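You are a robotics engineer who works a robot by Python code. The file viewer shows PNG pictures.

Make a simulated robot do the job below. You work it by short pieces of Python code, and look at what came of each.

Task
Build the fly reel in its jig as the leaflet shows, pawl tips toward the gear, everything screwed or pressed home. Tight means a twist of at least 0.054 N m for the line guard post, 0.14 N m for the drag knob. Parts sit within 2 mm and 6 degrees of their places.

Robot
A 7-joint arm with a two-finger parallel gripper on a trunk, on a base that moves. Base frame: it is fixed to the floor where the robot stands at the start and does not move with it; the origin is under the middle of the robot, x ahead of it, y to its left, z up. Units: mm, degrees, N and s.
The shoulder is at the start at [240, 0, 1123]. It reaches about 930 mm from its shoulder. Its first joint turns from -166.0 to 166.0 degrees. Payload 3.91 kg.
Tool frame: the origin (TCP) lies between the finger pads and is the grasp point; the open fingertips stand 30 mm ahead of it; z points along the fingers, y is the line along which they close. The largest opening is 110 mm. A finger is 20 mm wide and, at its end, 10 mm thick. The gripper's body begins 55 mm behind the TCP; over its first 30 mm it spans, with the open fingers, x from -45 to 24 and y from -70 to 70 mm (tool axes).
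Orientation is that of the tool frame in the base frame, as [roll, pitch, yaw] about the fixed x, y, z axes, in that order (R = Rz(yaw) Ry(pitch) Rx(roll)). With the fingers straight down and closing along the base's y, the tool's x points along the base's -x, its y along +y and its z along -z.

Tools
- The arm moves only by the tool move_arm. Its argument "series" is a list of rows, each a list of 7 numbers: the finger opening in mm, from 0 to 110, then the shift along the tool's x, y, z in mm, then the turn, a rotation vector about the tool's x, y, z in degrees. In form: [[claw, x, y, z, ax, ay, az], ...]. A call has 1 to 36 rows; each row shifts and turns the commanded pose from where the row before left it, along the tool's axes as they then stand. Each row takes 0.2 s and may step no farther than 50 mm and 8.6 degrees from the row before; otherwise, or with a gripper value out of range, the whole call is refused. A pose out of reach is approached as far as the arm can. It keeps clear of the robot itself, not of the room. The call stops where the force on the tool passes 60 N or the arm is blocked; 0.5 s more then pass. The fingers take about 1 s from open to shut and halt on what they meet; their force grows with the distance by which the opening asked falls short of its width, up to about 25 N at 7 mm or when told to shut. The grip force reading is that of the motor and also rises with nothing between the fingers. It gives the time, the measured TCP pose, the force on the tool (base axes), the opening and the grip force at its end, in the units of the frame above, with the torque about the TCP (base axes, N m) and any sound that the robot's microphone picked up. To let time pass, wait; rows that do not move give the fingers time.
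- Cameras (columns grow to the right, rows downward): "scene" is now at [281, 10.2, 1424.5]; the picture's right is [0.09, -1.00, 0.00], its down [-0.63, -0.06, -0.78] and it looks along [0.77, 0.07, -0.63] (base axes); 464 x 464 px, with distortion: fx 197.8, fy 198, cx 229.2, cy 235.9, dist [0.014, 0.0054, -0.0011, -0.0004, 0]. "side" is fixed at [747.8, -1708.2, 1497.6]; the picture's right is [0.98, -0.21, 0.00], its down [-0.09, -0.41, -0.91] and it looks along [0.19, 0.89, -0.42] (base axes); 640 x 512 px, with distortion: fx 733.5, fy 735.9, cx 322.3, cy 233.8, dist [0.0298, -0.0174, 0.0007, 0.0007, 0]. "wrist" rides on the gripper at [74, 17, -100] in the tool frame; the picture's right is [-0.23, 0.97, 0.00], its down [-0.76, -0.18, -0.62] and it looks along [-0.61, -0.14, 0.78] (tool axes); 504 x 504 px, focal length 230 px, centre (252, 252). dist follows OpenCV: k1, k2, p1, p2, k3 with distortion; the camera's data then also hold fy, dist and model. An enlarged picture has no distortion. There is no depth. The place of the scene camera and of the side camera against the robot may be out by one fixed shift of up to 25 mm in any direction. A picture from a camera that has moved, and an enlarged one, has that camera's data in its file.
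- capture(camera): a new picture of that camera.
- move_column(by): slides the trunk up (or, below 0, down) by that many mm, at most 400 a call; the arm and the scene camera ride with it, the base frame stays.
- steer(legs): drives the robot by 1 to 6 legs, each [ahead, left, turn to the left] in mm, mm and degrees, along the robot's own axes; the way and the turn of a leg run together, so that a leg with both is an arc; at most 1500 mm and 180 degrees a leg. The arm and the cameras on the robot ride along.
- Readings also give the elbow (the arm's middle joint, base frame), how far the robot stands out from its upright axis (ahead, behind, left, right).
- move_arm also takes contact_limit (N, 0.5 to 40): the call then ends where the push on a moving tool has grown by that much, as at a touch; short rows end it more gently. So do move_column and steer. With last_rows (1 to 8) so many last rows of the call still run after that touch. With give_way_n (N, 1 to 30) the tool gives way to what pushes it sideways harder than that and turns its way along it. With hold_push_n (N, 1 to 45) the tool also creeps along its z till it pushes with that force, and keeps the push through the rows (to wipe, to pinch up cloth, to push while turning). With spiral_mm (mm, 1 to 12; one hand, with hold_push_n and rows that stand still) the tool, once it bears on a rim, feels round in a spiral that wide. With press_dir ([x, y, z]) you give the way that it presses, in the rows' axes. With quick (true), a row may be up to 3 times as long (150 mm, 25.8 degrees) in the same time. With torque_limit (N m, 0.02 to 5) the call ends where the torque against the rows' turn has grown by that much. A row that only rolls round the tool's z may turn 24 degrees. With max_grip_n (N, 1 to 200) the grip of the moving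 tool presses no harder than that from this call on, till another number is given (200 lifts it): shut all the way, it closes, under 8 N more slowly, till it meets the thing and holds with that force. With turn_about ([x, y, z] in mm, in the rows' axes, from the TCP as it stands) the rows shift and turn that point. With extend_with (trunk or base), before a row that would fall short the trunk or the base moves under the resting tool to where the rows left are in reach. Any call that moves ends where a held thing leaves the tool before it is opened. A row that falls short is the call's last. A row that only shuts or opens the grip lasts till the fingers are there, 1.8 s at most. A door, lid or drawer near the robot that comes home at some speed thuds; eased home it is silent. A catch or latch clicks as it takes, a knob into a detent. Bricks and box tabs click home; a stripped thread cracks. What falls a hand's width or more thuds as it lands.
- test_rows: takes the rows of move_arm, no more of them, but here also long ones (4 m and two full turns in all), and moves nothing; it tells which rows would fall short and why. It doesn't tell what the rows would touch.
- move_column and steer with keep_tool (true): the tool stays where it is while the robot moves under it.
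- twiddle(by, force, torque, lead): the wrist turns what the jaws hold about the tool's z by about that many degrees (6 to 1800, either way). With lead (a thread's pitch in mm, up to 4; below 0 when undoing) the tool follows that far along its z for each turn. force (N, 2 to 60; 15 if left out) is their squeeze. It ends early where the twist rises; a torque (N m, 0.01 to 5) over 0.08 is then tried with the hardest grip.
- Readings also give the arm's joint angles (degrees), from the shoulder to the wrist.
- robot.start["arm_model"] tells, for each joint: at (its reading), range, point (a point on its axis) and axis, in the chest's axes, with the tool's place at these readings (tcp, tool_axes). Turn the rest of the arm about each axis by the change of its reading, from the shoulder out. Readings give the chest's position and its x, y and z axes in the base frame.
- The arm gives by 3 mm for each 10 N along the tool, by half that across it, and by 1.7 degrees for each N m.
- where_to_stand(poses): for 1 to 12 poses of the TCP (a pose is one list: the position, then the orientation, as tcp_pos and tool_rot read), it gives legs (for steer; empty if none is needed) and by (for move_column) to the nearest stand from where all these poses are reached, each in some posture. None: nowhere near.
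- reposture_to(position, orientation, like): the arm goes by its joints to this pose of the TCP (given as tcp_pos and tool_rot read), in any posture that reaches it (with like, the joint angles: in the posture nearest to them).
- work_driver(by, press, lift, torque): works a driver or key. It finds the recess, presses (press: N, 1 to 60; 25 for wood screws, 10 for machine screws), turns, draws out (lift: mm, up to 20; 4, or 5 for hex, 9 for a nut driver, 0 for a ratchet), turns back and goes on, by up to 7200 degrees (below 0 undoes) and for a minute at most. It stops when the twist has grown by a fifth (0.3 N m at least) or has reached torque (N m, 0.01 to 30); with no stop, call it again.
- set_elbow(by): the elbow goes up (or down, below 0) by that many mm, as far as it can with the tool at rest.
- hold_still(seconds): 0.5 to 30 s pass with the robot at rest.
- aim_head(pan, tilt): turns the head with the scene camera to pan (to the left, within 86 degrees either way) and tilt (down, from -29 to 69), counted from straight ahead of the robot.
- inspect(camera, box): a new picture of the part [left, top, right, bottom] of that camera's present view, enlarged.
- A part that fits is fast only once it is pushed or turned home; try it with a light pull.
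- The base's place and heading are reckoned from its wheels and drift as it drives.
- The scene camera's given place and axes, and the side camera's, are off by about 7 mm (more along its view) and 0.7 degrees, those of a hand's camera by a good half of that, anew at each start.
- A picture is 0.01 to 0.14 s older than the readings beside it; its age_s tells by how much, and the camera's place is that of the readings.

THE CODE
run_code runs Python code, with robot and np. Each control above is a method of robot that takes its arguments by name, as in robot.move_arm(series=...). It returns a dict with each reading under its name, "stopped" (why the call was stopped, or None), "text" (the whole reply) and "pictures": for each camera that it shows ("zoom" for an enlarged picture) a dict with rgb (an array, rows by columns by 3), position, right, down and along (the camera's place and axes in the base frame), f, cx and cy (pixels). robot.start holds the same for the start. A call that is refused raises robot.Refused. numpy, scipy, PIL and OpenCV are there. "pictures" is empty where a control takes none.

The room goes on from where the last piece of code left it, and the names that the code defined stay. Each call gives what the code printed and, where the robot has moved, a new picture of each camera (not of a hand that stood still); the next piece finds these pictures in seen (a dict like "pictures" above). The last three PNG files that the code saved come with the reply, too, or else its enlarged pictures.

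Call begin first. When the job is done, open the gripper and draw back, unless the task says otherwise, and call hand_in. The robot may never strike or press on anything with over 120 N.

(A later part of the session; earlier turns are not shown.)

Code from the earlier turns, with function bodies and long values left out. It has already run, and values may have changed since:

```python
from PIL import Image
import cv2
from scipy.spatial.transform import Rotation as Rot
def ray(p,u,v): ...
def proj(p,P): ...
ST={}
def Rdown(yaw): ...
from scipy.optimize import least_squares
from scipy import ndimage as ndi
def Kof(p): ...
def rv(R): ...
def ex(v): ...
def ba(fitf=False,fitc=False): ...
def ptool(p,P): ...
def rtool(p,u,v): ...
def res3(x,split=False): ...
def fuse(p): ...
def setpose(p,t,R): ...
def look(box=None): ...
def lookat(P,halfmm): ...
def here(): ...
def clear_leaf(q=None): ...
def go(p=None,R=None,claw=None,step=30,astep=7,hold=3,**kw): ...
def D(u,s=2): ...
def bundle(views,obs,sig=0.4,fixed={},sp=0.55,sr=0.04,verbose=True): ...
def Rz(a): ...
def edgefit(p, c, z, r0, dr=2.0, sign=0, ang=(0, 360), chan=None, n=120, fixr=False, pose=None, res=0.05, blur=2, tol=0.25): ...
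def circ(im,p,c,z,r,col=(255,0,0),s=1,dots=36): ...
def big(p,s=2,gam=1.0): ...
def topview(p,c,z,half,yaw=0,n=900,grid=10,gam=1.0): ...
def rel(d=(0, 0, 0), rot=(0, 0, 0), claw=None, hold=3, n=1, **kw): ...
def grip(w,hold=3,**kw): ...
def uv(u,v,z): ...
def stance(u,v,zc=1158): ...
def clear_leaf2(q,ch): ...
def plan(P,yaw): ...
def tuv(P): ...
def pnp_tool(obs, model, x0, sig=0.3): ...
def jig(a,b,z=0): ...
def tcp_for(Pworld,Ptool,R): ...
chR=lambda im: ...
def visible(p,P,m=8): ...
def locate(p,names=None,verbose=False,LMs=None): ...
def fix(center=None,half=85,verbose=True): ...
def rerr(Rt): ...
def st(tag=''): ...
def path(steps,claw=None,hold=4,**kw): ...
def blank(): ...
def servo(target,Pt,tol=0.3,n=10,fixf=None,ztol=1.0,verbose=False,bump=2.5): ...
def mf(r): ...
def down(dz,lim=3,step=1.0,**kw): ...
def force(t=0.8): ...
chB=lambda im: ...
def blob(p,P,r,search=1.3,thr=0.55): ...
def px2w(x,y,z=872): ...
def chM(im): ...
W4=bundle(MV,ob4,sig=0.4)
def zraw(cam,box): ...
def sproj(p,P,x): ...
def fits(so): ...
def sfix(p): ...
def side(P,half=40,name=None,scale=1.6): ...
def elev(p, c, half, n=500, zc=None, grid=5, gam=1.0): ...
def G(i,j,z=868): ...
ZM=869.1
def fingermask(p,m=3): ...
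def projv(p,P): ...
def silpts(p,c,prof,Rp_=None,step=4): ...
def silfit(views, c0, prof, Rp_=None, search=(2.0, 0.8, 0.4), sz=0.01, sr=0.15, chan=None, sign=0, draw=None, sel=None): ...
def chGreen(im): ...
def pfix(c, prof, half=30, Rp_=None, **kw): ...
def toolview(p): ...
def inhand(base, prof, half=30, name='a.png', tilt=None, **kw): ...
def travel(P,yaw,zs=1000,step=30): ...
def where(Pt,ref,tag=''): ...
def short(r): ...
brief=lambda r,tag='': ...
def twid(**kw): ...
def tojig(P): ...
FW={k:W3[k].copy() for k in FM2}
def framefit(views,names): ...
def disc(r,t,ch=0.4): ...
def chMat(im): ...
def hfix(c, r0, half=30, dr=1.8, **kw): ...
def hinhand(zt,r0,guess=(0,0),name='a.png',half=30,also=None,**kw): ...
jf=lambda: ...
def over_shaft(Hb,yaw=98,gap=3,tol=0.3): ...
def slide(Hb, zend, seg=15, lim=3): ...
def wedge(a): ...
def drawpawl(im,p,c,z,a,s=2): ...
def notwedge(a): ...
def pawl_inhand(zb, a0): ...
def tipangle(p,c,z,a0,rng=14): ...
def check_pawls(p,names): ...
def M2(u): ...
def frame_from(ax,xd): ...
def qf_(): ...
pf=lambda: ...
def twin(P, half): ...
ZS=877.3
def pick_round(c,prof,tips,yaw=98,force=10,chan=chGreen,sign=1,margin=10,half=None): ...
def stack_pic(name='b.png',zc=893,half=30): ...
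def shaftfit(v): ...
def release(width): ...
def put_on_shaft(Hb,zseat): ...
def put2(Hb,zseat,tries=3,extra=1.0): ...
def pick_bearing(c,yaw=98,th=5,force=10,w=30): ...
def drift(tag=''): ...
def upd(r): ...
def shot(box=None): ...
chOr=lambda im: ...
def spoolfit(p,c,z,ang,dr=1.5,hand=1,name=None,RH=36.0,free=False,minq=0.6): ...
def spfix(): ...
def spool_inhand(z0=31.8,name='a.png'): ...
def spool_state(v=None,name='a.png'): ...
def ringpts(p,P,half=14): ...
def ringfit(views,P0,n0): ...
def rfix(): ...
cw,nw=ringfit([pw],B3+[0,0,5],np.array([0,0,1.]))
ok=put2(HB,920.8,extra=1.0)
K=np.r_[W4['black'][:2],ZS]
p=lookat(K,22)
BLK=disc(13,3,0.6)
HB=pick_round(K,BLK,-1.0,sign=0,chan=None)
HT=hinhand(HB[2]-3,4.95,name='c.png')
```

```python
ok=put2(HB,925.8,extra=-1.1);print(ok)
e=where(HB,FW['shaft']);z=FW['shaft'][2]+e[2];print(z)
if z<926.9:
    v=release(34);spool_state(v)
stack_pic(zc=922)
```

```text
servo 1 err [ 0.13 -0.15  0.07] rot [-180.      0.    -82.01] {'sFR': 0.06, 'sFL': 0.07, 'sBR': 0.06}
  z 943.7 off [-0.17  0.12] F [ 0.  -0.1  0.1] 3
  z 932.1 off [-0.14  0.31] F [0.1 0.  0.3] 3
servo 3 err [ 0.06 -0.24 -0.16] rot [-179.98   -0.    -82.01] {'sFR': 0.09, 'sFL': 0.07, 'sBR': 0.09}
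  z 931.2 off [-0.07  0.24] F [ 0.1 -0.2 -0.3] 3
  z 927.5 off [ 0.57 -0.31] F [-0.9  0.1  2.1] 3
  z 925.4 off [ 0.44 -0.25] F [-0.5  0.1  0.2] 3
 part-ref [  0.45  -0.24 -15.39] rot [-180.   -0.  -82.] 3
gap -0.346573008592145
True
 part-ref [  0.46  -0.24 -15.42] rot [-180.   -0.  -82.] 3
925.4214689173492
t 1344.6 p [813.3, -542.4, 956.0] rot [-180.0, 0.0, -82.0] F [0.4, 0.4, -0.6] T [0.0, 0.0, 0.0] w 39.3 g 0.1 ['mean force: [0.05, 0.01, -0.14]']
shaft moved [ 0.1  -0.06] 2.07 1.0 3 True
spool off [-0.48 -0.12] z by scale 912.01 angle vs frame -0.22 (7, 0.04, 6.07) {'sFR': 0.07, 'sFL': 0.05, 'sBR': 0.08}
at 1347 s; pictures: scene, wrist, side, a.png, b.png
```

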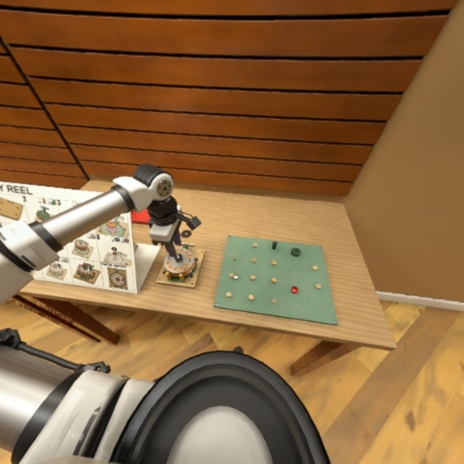

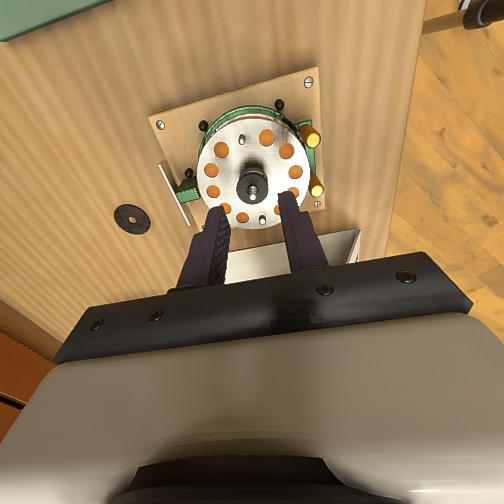

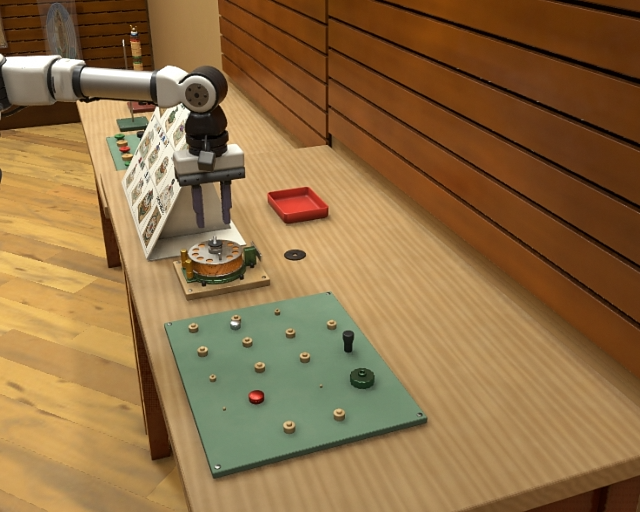

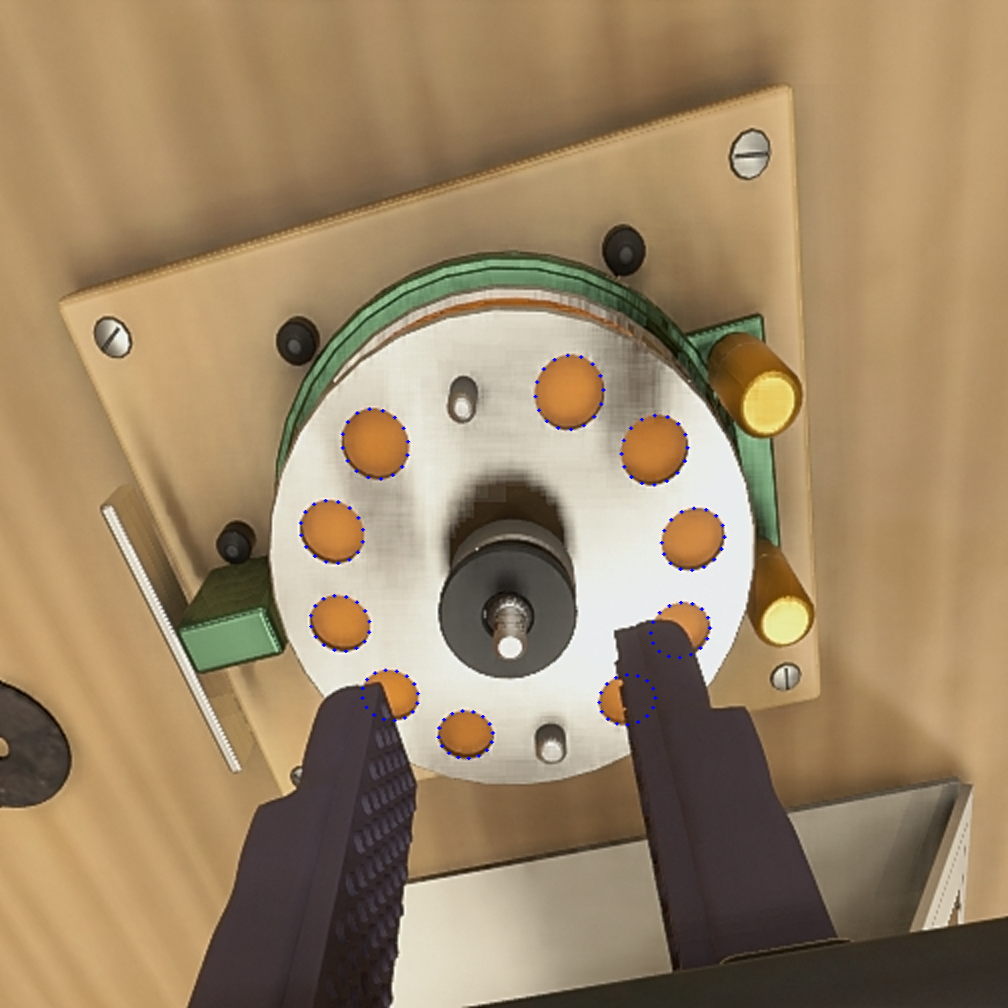

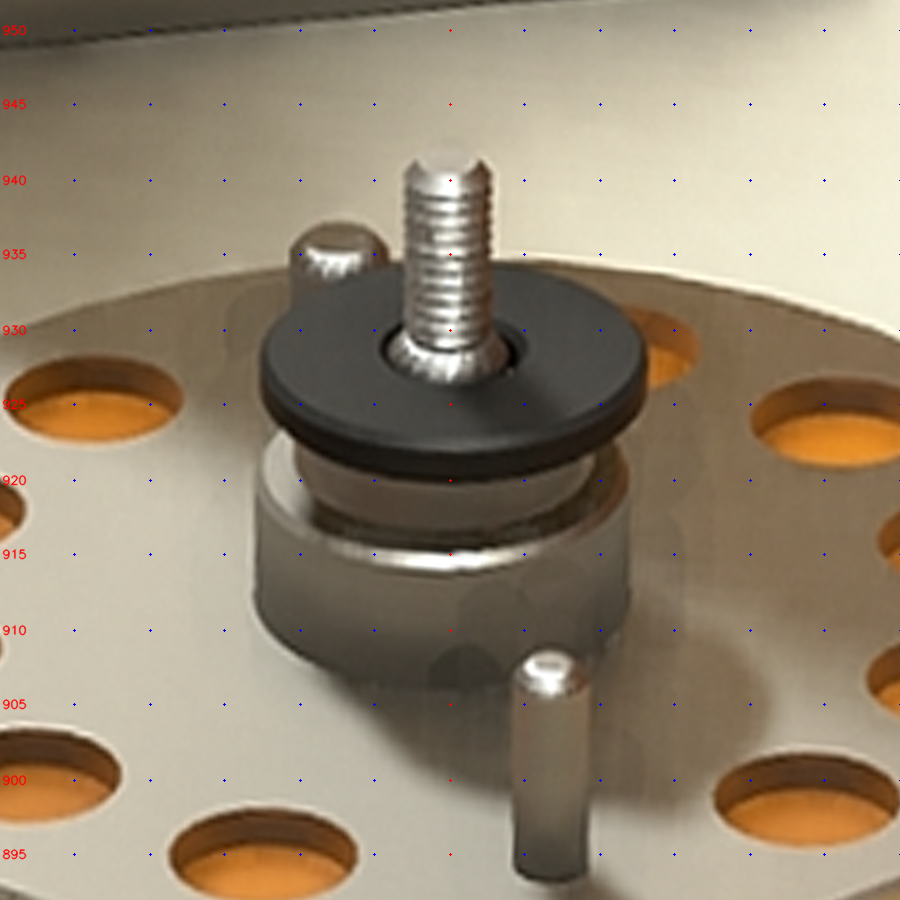

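```python
KN=uv(842,-1040,ZM)
travel(KN,98);grip(48);go(KN+[0,0,62],Rdown(98),step=10)
p=lookat(KN+[0,0,8],30);Image.fromarray(big(p,2,0.6)).save('c.png');Image.fromarray(topview(p,KN[:2],ZM+10,28,0,900,grid=5,gam=0.6)).save('a.png')
ps=side(KN);Image.fromarray(elev(ps,KN+[0,0,6],25,1000,grid=1,gam=0.6)).save('b.png')
```

```text
at 1354 s; pictures: scene, wrist, side, c.png, a.png, b.png
```

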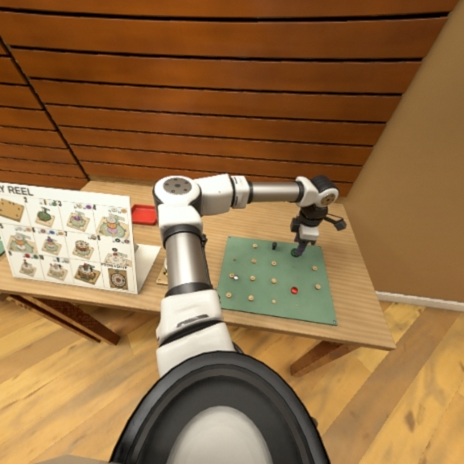

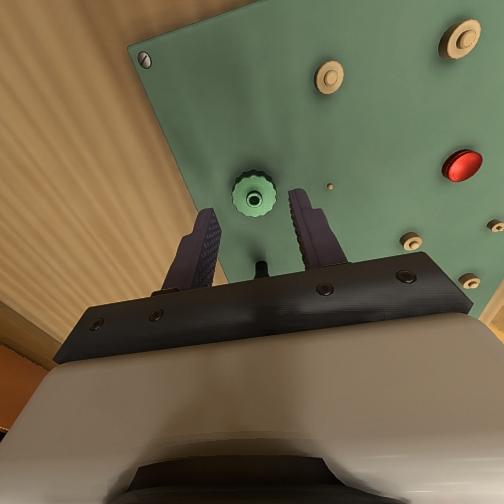

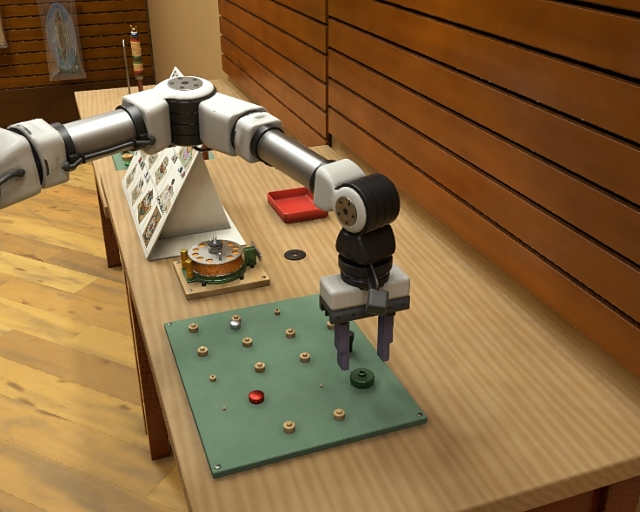

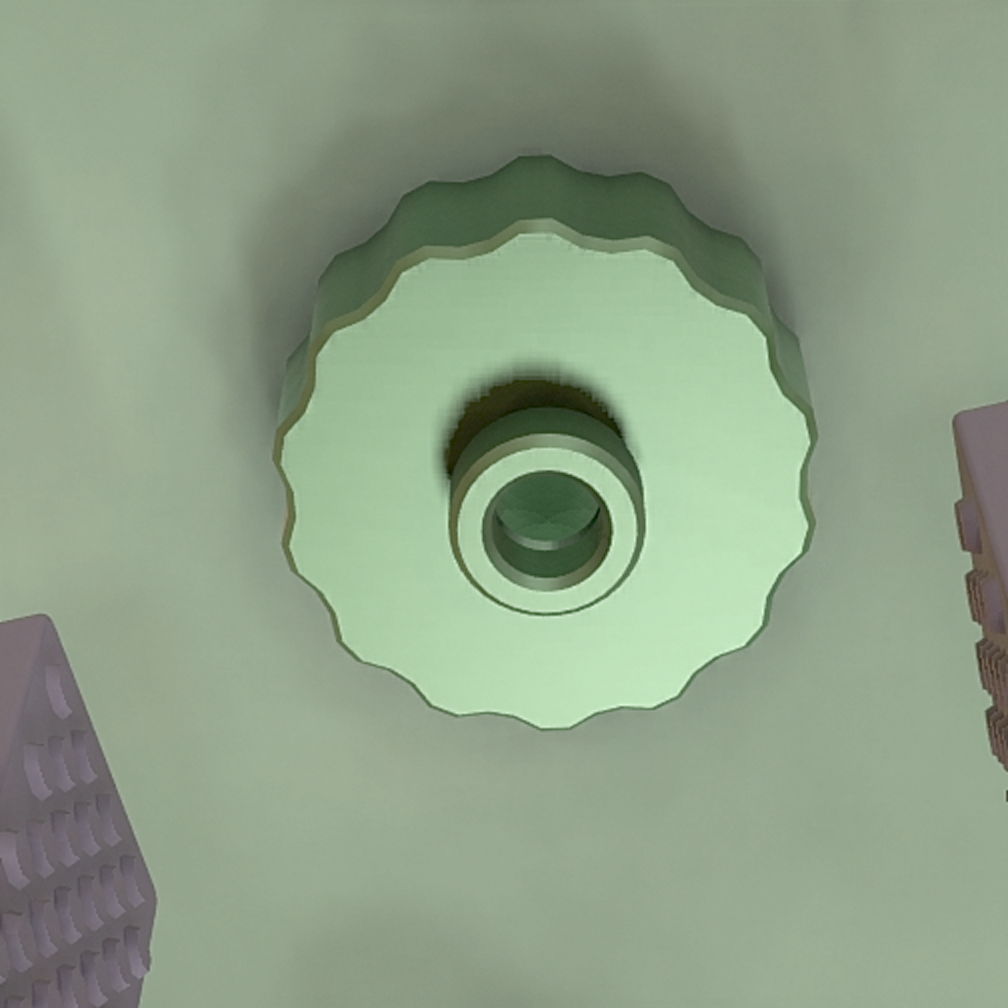

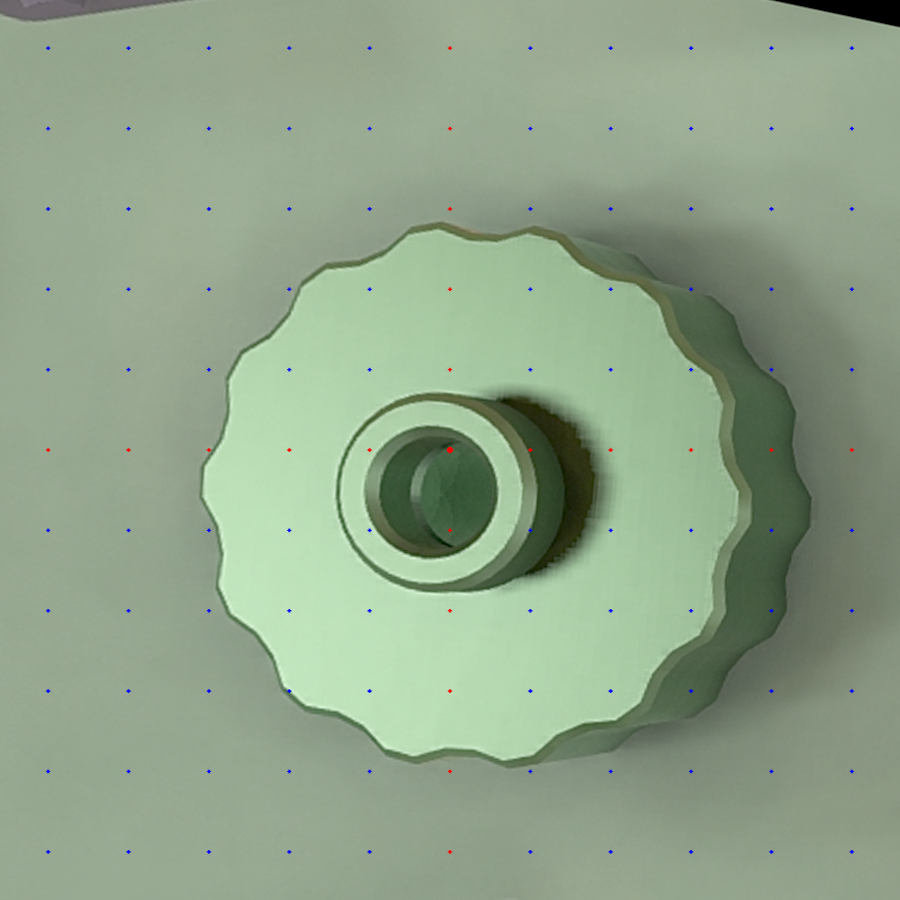

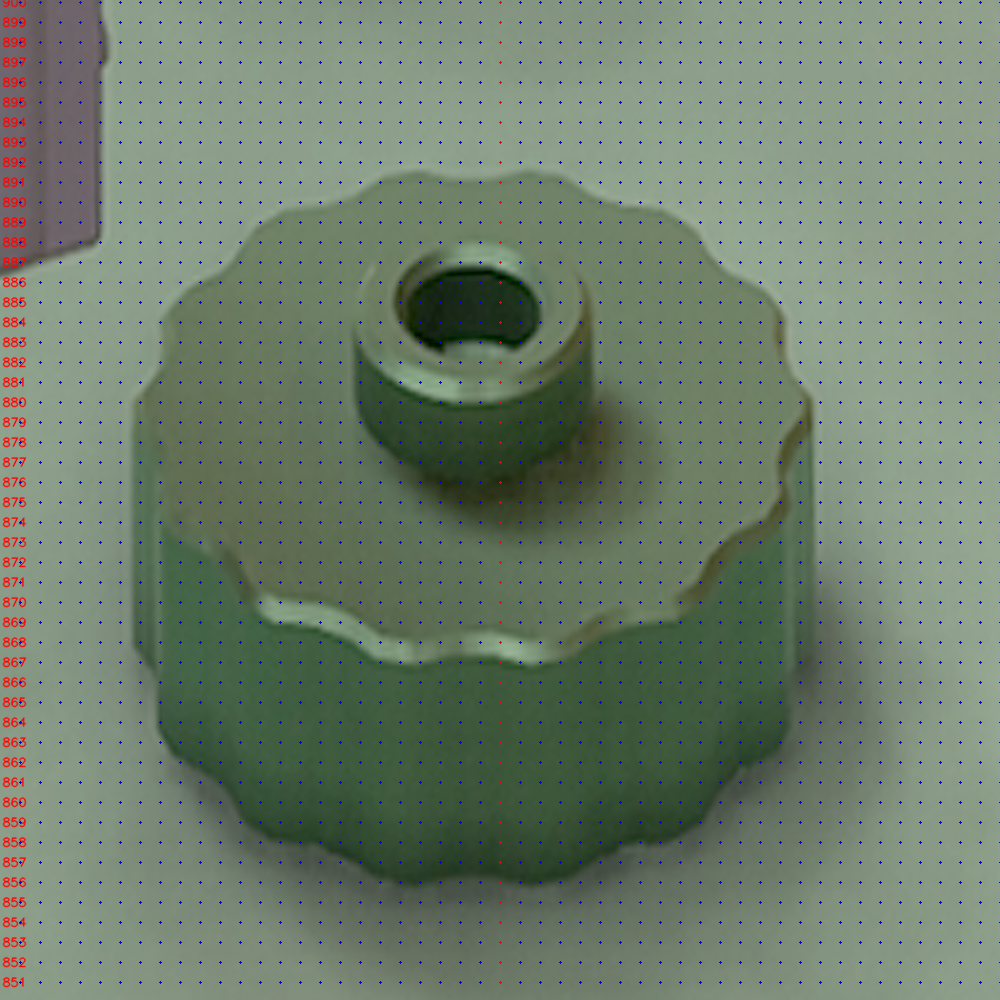

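```python
ZK=16.5
x,qf=edgefit(p,KN[:2]+[-2.6,0.2],ZM+ZK,4.0,1.2,sign=1,fixr=True);x,qf=edgefit(p,x,ZM+ZK,4.0,0.4,sign=1);print(x,qf)
x2,qf=edgefit(p,x,ZM+ZK,5.5,0.4,sign=-1);print(x2,qf)
KN=np.r_[x[:2],ZM];RK=float(x[2])
kf=lambda:hfix(KN+[0,0,ZK],RK,half=22,dr=1.2,sign=1)
grip(43);go(KN+[0,0,54],Rdown(88.3),step=5)
servo(KN+[0,0,52],[0,0,0],tol=0.9,ztol=2.5,fixf=kf)
r=go(KN+[0,0,34],Rdown(88.3),step=3,contact_limit=2);assert not r['stopped']
p=servo(KN+[0,0,32.3],[0,0,0],tol=0.4,ztol=0.7,fixf=kf);assert p['res'][1]>0.5
grip(37.5);grip(0,max_grip_n=5);r=grip(0,max_grip_n=15);brief(r)
zb=p['t'][2]-ZM
path([(0,0,2)]*4+[(0,0,5)]*5)
HT=hinhand(zb-ZK,RK,half=26,sign=1,also=5.45);HB=HT+[0,0,ZK];print(HB)
P=ST['p']+ST['R']@HB;Image.fromarray(elev(side(P),P+[0,0,6],30,900,grid=2,gam=0.7)).save('c.png')
```

```text
[ 980.724 -907.808    3.968] 0.7166666666666667
[ 980.835 -907.698    5.488] 0.6333333333333333
servo 1 err [-0.2  -0.46 -0.09] rot [-179.91   -0.01  -91.91] (3.98, 1.0)
servo 2 err [-0.09  0.19 -0.36] rot [-179.9    -0.02  -91.42] (4.02, 0.97)
t 1365.6 p [982.6, -908.4, 901.4] rot [-179.9, 0.0, -91.4] F [0.1, -0.4, 0.3] T [0.01, 0.0, -0.02] w 33.2 g 14.0 ['mean force: [-0.07, -0.17, 0.06]']
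in hand [-0.31 -0.11  4.02] 1.0
[-0.313 -0.107 32.661]
at 1368 s; pictures: scene, wrist, side, a.png, c.png
```

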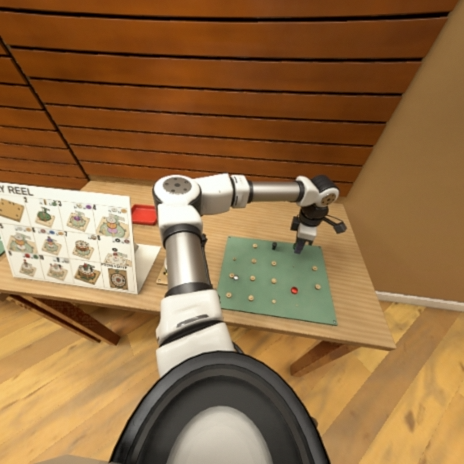

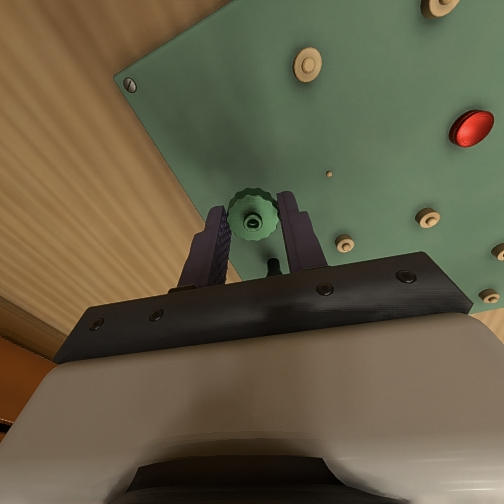

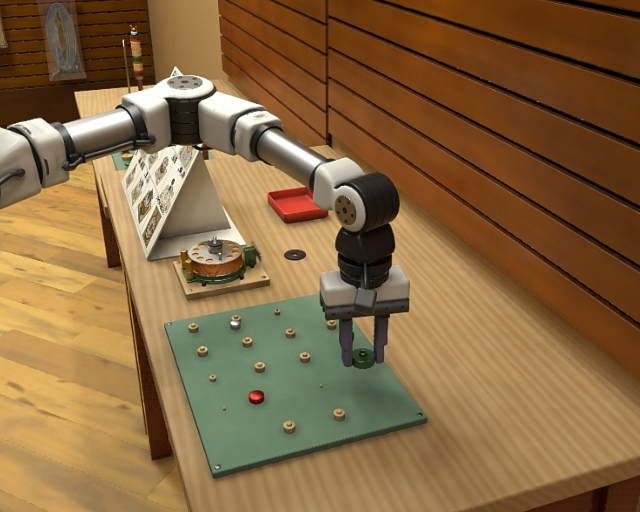

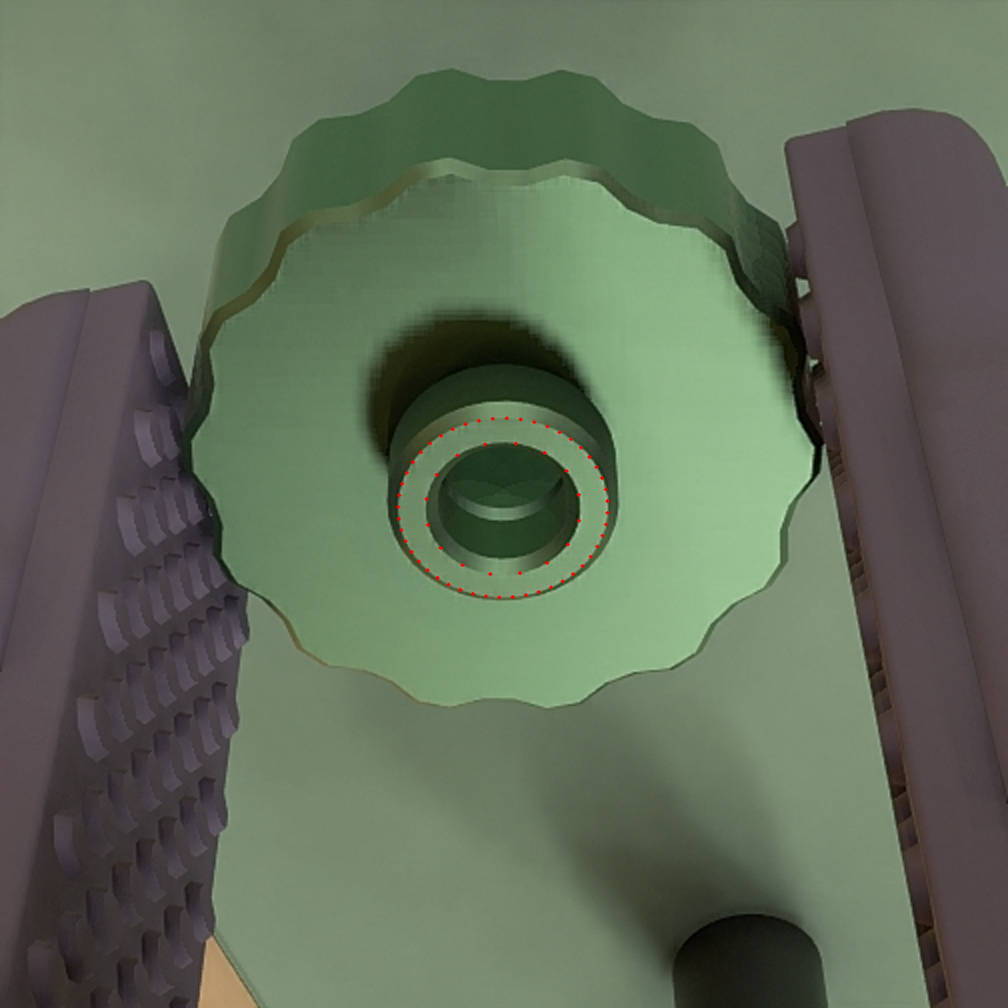

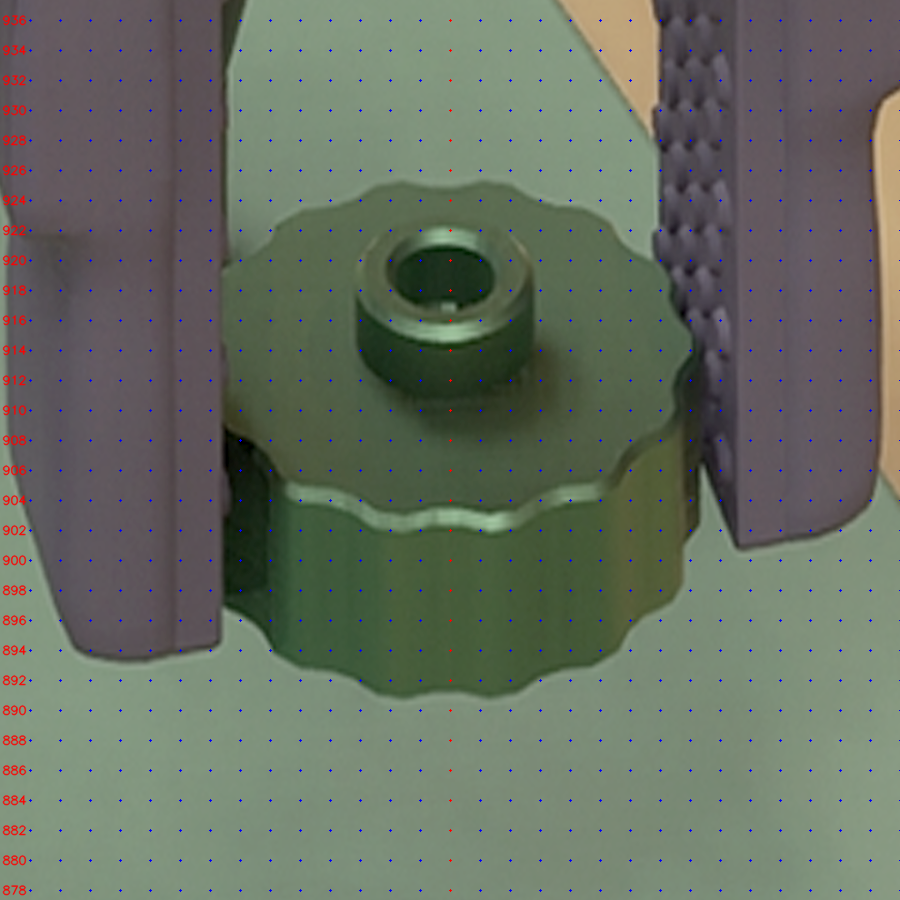

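```python
pt=toolview(lookat(ST['p']+ST['R']@np.array([0,0,24]),28))
def polar(p,c,z,angs,r0,dr):
    rr=np.arange(r0-dr,r0+dr,0.03);th=np.radians(angs)
    P=np.stack([c[0]+np.cos(th)[:,None]*rr,c[1]+np.sin(th)[:,None]*rr,np.full((len(th),len(rr)),z)],-1)
    u=projv(p,P.reshape(-1,3)).reshape(len(th),len(rr),2).astype(np.float32)
    S=cv2.remap(p['rgb'].astype(np.float32),u[...,0],u[...,1],cv2.INTER_CUBIC)
    g=np.linalg.norm(ndi.gaussian_filter1d(S,2,axis=1,order=1,mode='nearest'),axis=2);return rr[g.argmax(1)]
def lobefit(p,z,angs,r0=None):
    r=polar(p,[0,0],z,angs,16.4,1.7);th=np.radians(angs)
    A=np.c_[np.cos(th),np.sin(th),np.ones(len(th)),np.cos(14*th),np.sin(14*th),np.cos(28*th),np.sin(28*th)]
    f=lambda x:np.r_[A@x-r,0 if r0 is None else (x[2]-r0)*30]
    s=least_squares(f,[0,0,16.5,0,0,0,0],loss='cauchy',f_scale=0.08);return s.x.round(2),np.median(abs(s.fun)).round(3)
for h in (11,11.5,12,12.5):
    print('top',h,lobefit(pt,HB[2]-h,np.r_[np.arange(-55,80,1.),np.arange(135,255,1.)]))
print('bottom',lobefit(pt,HB[2]-0.6,np.arange(-35,62,1.)))
for r0 in (16.4,16.5): print('bottom',r0,lobefit(pt,HB[2]-0.6,np.arange(-35,62,1.),r0))
for h in (16.5,17,17.5): print(h,edgefit(pt,HT,HB[2]-h,4.0,0.8,sign=1),edgefit(pt,HT,HB[2]-h,5.45,0.5,sign=-1))
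```

```text
top 11 (array([-0.56, -0.18, 16.25,  0.42,  0.15, -0.03, -0.02]), np.float64(0.086))
top 11.5 (array([-0.28, -0.11, 16.17,  0.44,  0.14, -0.01, -0.  ]), np.float64(0.063))
top 12 (array([ 0.01, -0.02, 16.09,  0.46,  0.11,  0.01,  0.  ]), np.float64(0.042))
top 12.5 (array([ 0.3 ,  0.03, 16.03,  0.44,  0.1 , -0.  ,  0.01]), np.float64(0.064))
bottom (array([ 0.11, -0.  , 16.59,  0.48,  0.11,  0.01,  0.  ]), np.float64(0.029))
bottom 16.4 (array([ 0.19,  0.02, 16.52,  0.48,  0.11,  0.  ,  0.  ]), np.float64(0.03))
bottom 16.5 (array([ 0.2 ,  0.02, 16.5 ,  0.48,  0.11,  0.  ,  0.  ]), np.float64(0.03))
16.5 (array([-0.321, -0.102,  4.017]), np.float64(0.975)) (array([-0.301, -0.097,  5.456]), np.float64(0.95))
17 (array([-0.015, -0.038,  4.003]), np.float64(0.975)) (array([ 0.003, -0.029,  5.433]), np.float64(0.9416666666666667))
17.5 (array([0.287, 0.031, 3.986]), np.float64(0.975)) (array([0.308, 0.042, 5.413]), np.float64(0.95))
at 1368 s; pictures: 2184_zoom.png
```

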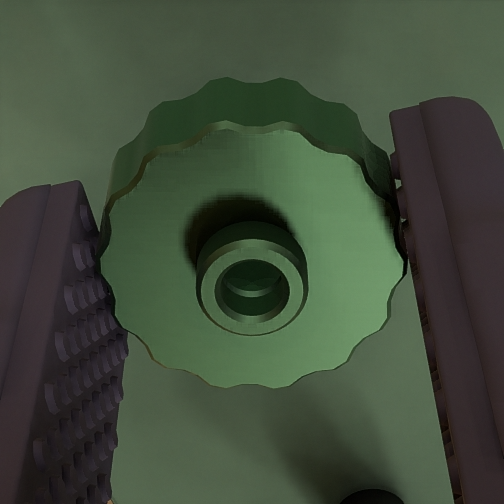

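```python
HB=np.array([0.1,0.0,HB[2]]);ZK=17.0
over_shaft(HB,tol=0.25,gap=2)
ok=slide(HB,929,seg=4,lim=3);print(ok)
e=where(HB,FW['shaft']);print(FW['shaft'][2]+e[2],mf(ST['r']))
hinhand(HB[2]-ZK,4.0,half=26,sign=1,also=5.43)
stack_pic(zc=932)
```

```text
servo 5 err [ 0.11 -0.17 -0.03] rot [-179.8    -0.29  -81.87] {'sFR': 0.08, 'sFL': 0.07, 'sBR': 0.08}
  z 942.9 off [-0.12  0.18] F [-0.3  0.2 -0.4] 3
  z 938.9 off [-0.65 -0.06] F [ 0.2  0.1 -0.3] 3
  z 934.3 off [-0.26 -0.49] F [-0.   0.3  0. ] 3
STOPPED stopped in row 3: the force on the tool changed by as much as was asked; the commanded pose now lies on the row's line, as far along as the tool got
  stop at z 932.7 off [-0.35 -0.41] [-0.1, -0.2, -0.3]
False
 part-ref [-0.32 -0.42 -8.22] rot [-179.9   -0.3  -81.9] 3
932.6252648080031 [-0.1 -0.2 -0.3]
in hand [-0.1  -0.04  4.  ] 0.89
at 1385 s; pictures: scene, wrist, side, a.png, b.png
```

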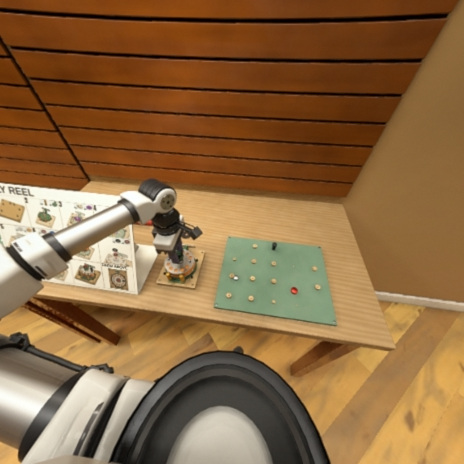

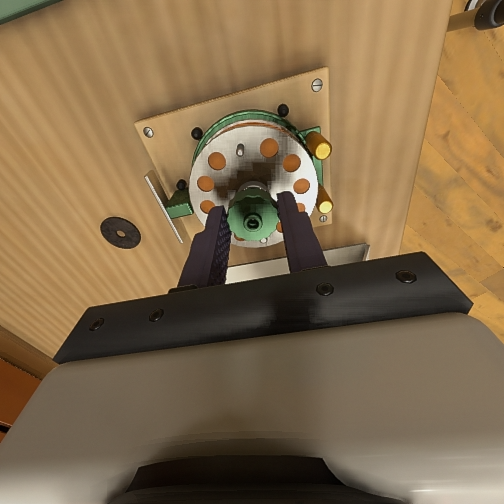

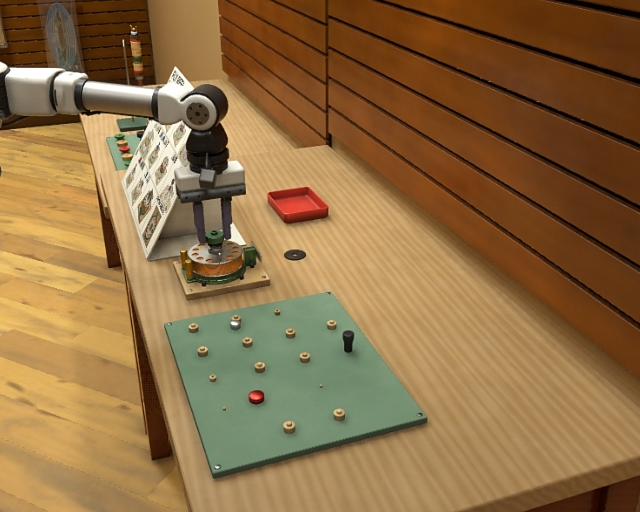

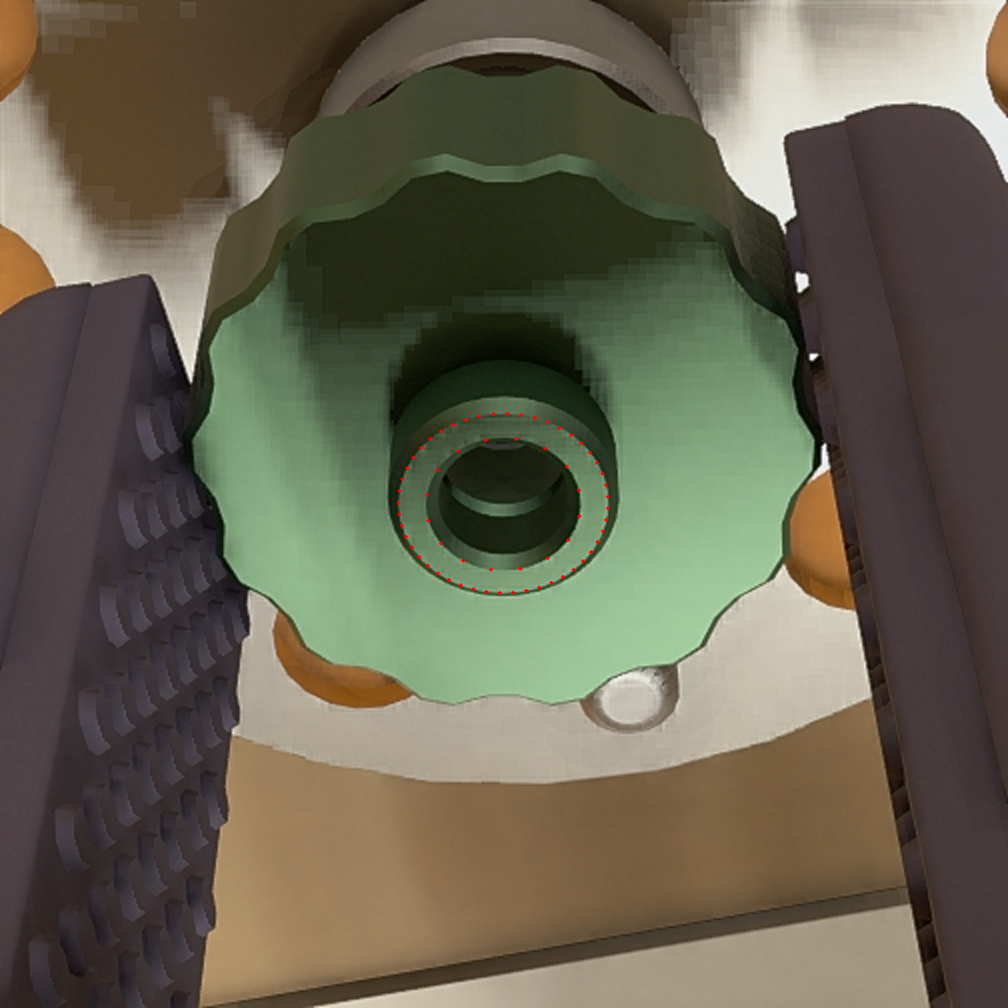

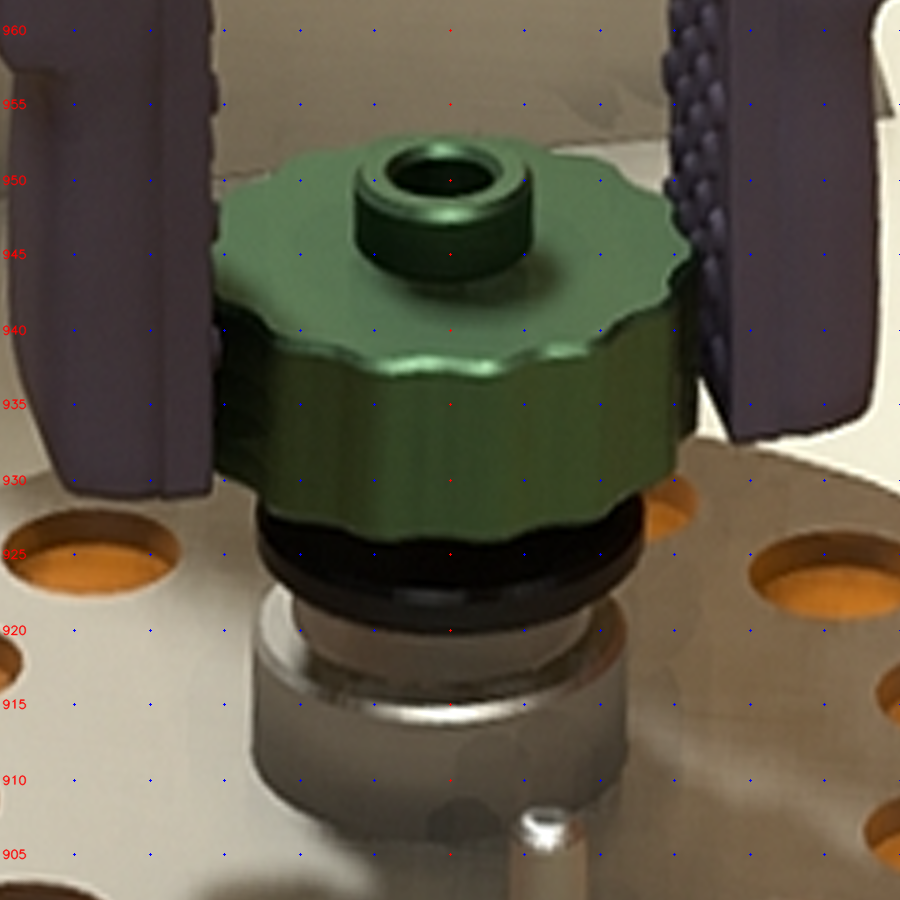

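```python
r=twid(by=720,force=15,torque=0.2,lead=1.0);print(r['text'][-600:])
def knob_state(z0):
    p=jf();Pk=np.r_[FW['shaft'][:2],z0+ZK]
    q=lookat(Pk,26);setpose(q,p['t'],p['R'])
    x,qf=edgefit(q,Pk,Pk[2],4.0,1.3,sign=1,fixr=True);x,qf=edgefit(q,x,Pk[2],4.0,0.4,sign=1)
    o,d=ray(q,*proj(q,np.r_[x[:2],Pk[2]]));t=((FW['shaft'][:2]-o[:2])@d[:2])/(d[:2]@d[:2]);P=o+t*d
    print('knob bottom z',round(P[2]-ZK,2),'lat',(P[:2]-FW['shaft'][:2]).round(2),x[2].round(2),round(qf,2),'tcp',(p['t']-np.r_[FW['shaft'][:2],0]).round(2),'yaw',Rot.from_matrix(p['R']).as_euler('xyz',degrees=True).round(1),p['res'])
    return P[2]-ZK
knob_state(931);stack_pic(zc=932);spool_state()
```

```text
t 1432.7 p [810.0, -541.4, 963.0] rot [179.6, -0.5, -82.1] F [0.5, 0.3, -0.2] T [0.0, -0.02, 0.01] w 51.2 g 0.1 ['mean force: [-0.07, -0.07, 0.07]', 'fingers rolled: 720.0', 'strokes: 6']
e_s: 1432.7
tcp_pos: [810.0, -541.4, 963.0]
tool_rot: [179.6, -0.5, -82.1]
contact_force: [0.5, 0.3, -0.2]
mean force: [-0.07, -0.07, 0.07]
torque: [0.0, -0.02, 0.01]
gripper_width: 51.2
finger_force: 0.1
joint angles: [-87.9, 102.2, 96.9, 118.7, 81.7, 78.4, 61.9]
elbow: [470.7, -449.0, 1237.8]
trunk travel left (down, up): [-680.0, 3.0]
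robot x, y, heading: [237.6, -840.4, 8.8]
stands out: [669.0, 340.0, 423.0, 340.0]
chest position: [376.3, -819.7, 1164.3]
chest axes: [[0.9883, 0.1522, 0.0], [-0.1522, 0.9883, 0.0], [0.0, 0.0, 1.0]]
head pan, tilt: [7.9, 48.0]
fingers rolled: 720.0
strokes: 6
knob bottom z 930.81 lat [-1.22  0.09] 3.99 0.93 tcp [ -1.    -0.11 962.48] yaw [179.6  -0.5 -82.1] {'sFR': 0.15, 'sBR': 0.15}
spool off [-1.53 -0.35] z by scale 912.05 angle vs frame -0.79 (6, 0.05, 6.06) {'sFR': 0.14, 'sBR': 0.14}
at 1433 s; pictures: scene, wrist, side, b.png, a.png
```

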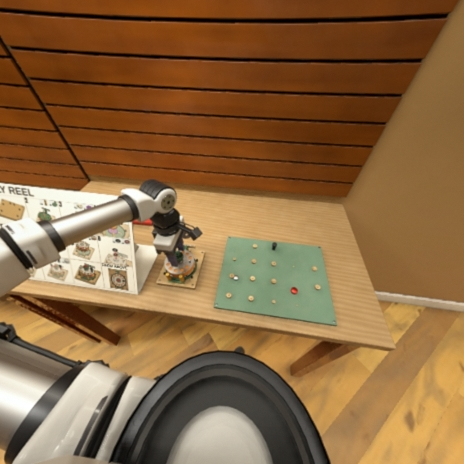

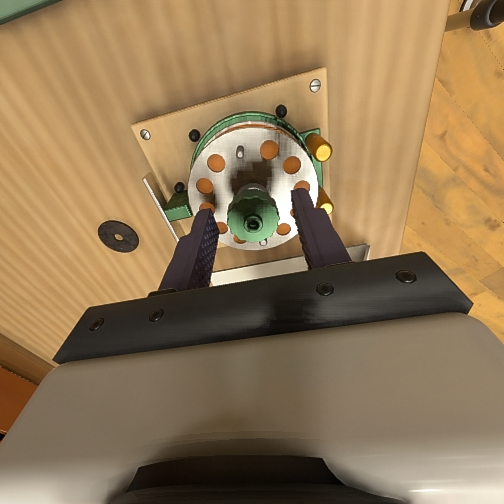

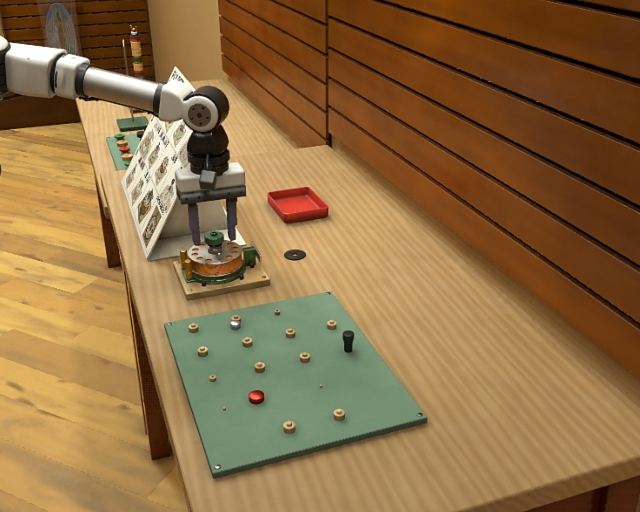

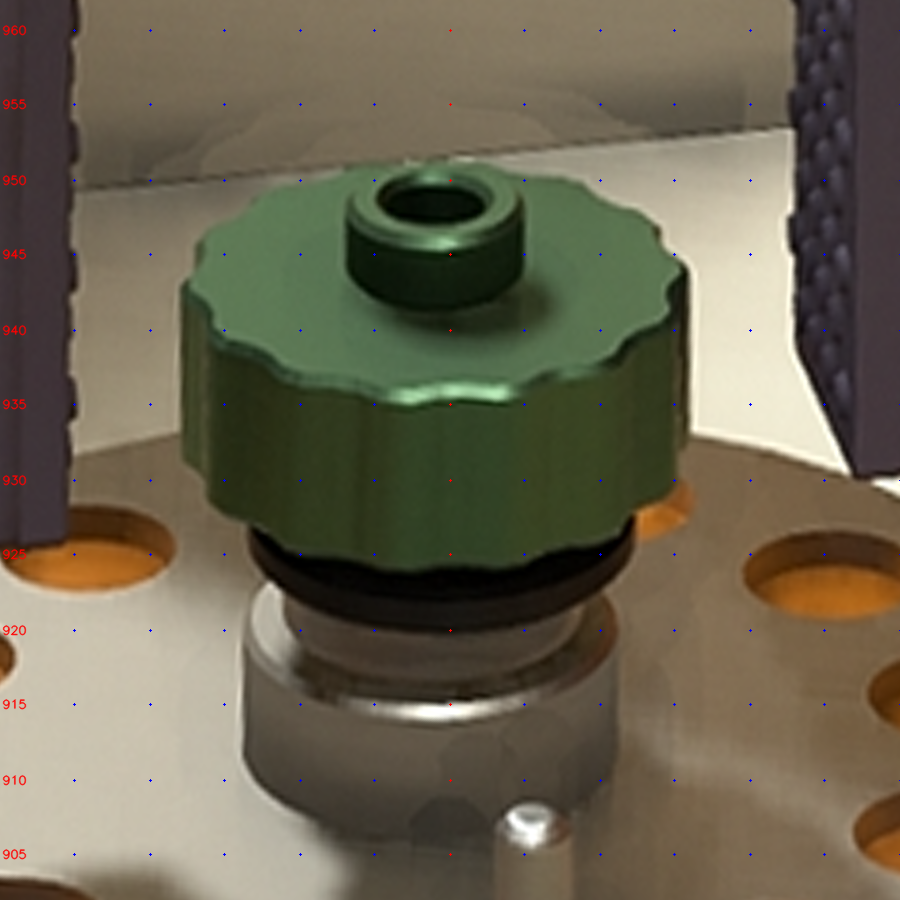

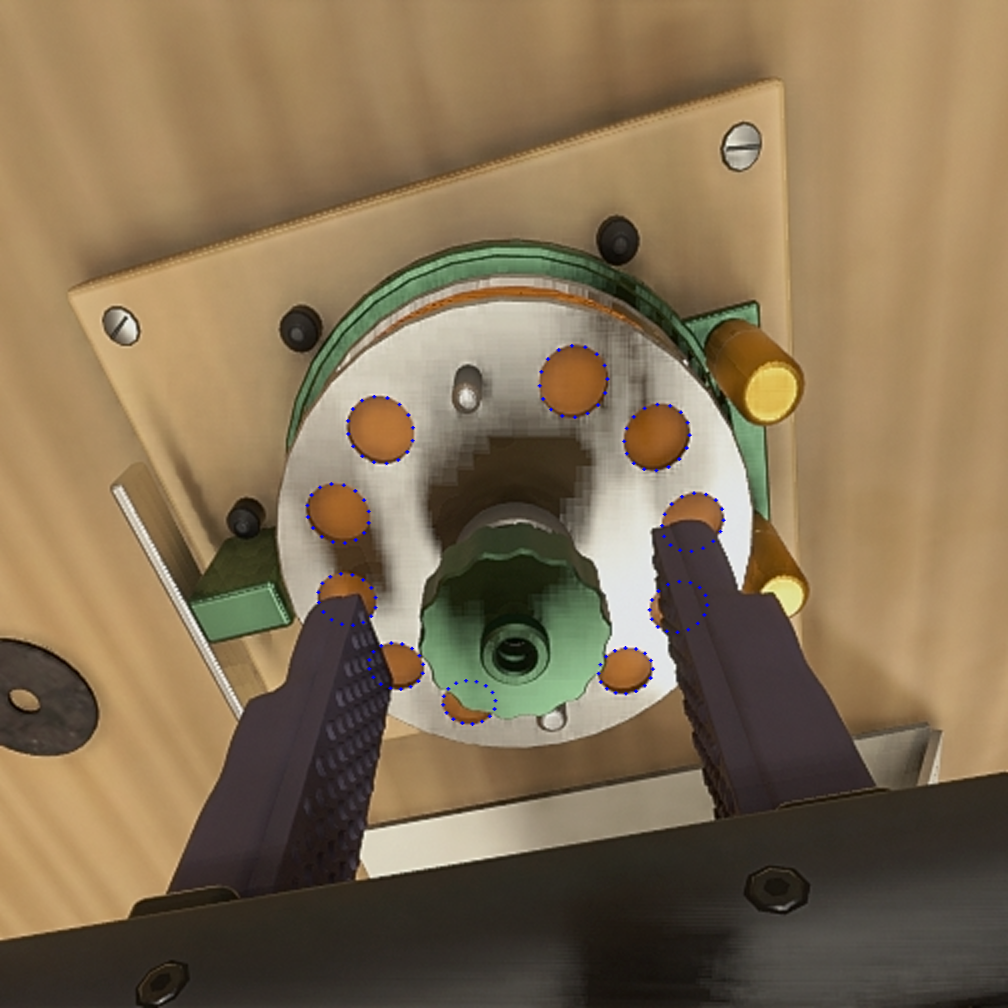

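```python
def shift_frame(d):
    for k in FW: FW[k][:2]+=np.array(d,float)
shift_frame([-1.1,0])
go(np.r_[FW['shaft'][:2]+[0.4,0],966],Rdown(98),step=2)
servo(np.r_[FW['shaft'][:2]+[0.4,0],964.0],[0,0,0],tol=0.4,ztol=0.6,fixf=jf)
grip(42,max_grip_n=200)
r=twid(by=1080,force=15,torque=0.2,lead=1.0);print(r['stopped']);print(r['text'][-300:])
knob_state(929);stack_pic(zc=932);spool_state()
```

```text
servo 1 err [ 0.08  0.07 -0.58] rot [179.95  -0.42 -81.71] {'sFR': 0.05, 'sBR': 0.03}
t 1497.2 p [812.2, -541.7, 961.8] rot [179.7, -0.5, -46.3] F [0.3, 0.2, -0.5] T [-0.01, 0.01, 0.01] w 49.6 g 0.0 ['mean force: [0.04, -0.09, 0.11]', 'fingers rolled: 723.0', 'strokes: 7', 'stopped: the twist at the wrist rose to the torque asked for']
the twist at the wrist rose to the torque asked for
[237.6, -840.4, 8.8]
stands out: [672.0, 340.0, 426.0, 340.0]
chest position: [376.5, -818.1, 1165.8]
chest axes: [[0.9883, 0.1523, 0.0], [-0.1523, 0.9883, 0.0], [0.0, 0.0, 1.0]]
head pan, tilt: [7.9, 48.0]
fingers rolled: 723.0
strokes: 7
stopped: the twist at the wrist rose to the torque asked for
knob bottom z 930.94 lat [0.8  0.49] 3.98 1.0 tcp [  1.16   0.81 961.56] yaw [179.7  -0.5 -46.3] {'sFR': 0.04, 'sFL': 0.09, 'sBR': 0.01, 'sBL': 0.04}
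spool off [-0.06  1.11] z by scale 911.99 angle vs frame -3.17 (7, 0.06, 6.06) {'sFR': 0.04, 'sFL': 0.1, 'sBR': 0.0, 'sBL': 0.05}
at 1497 s; pictures: scene, wrist, side, b.png, a.png
```

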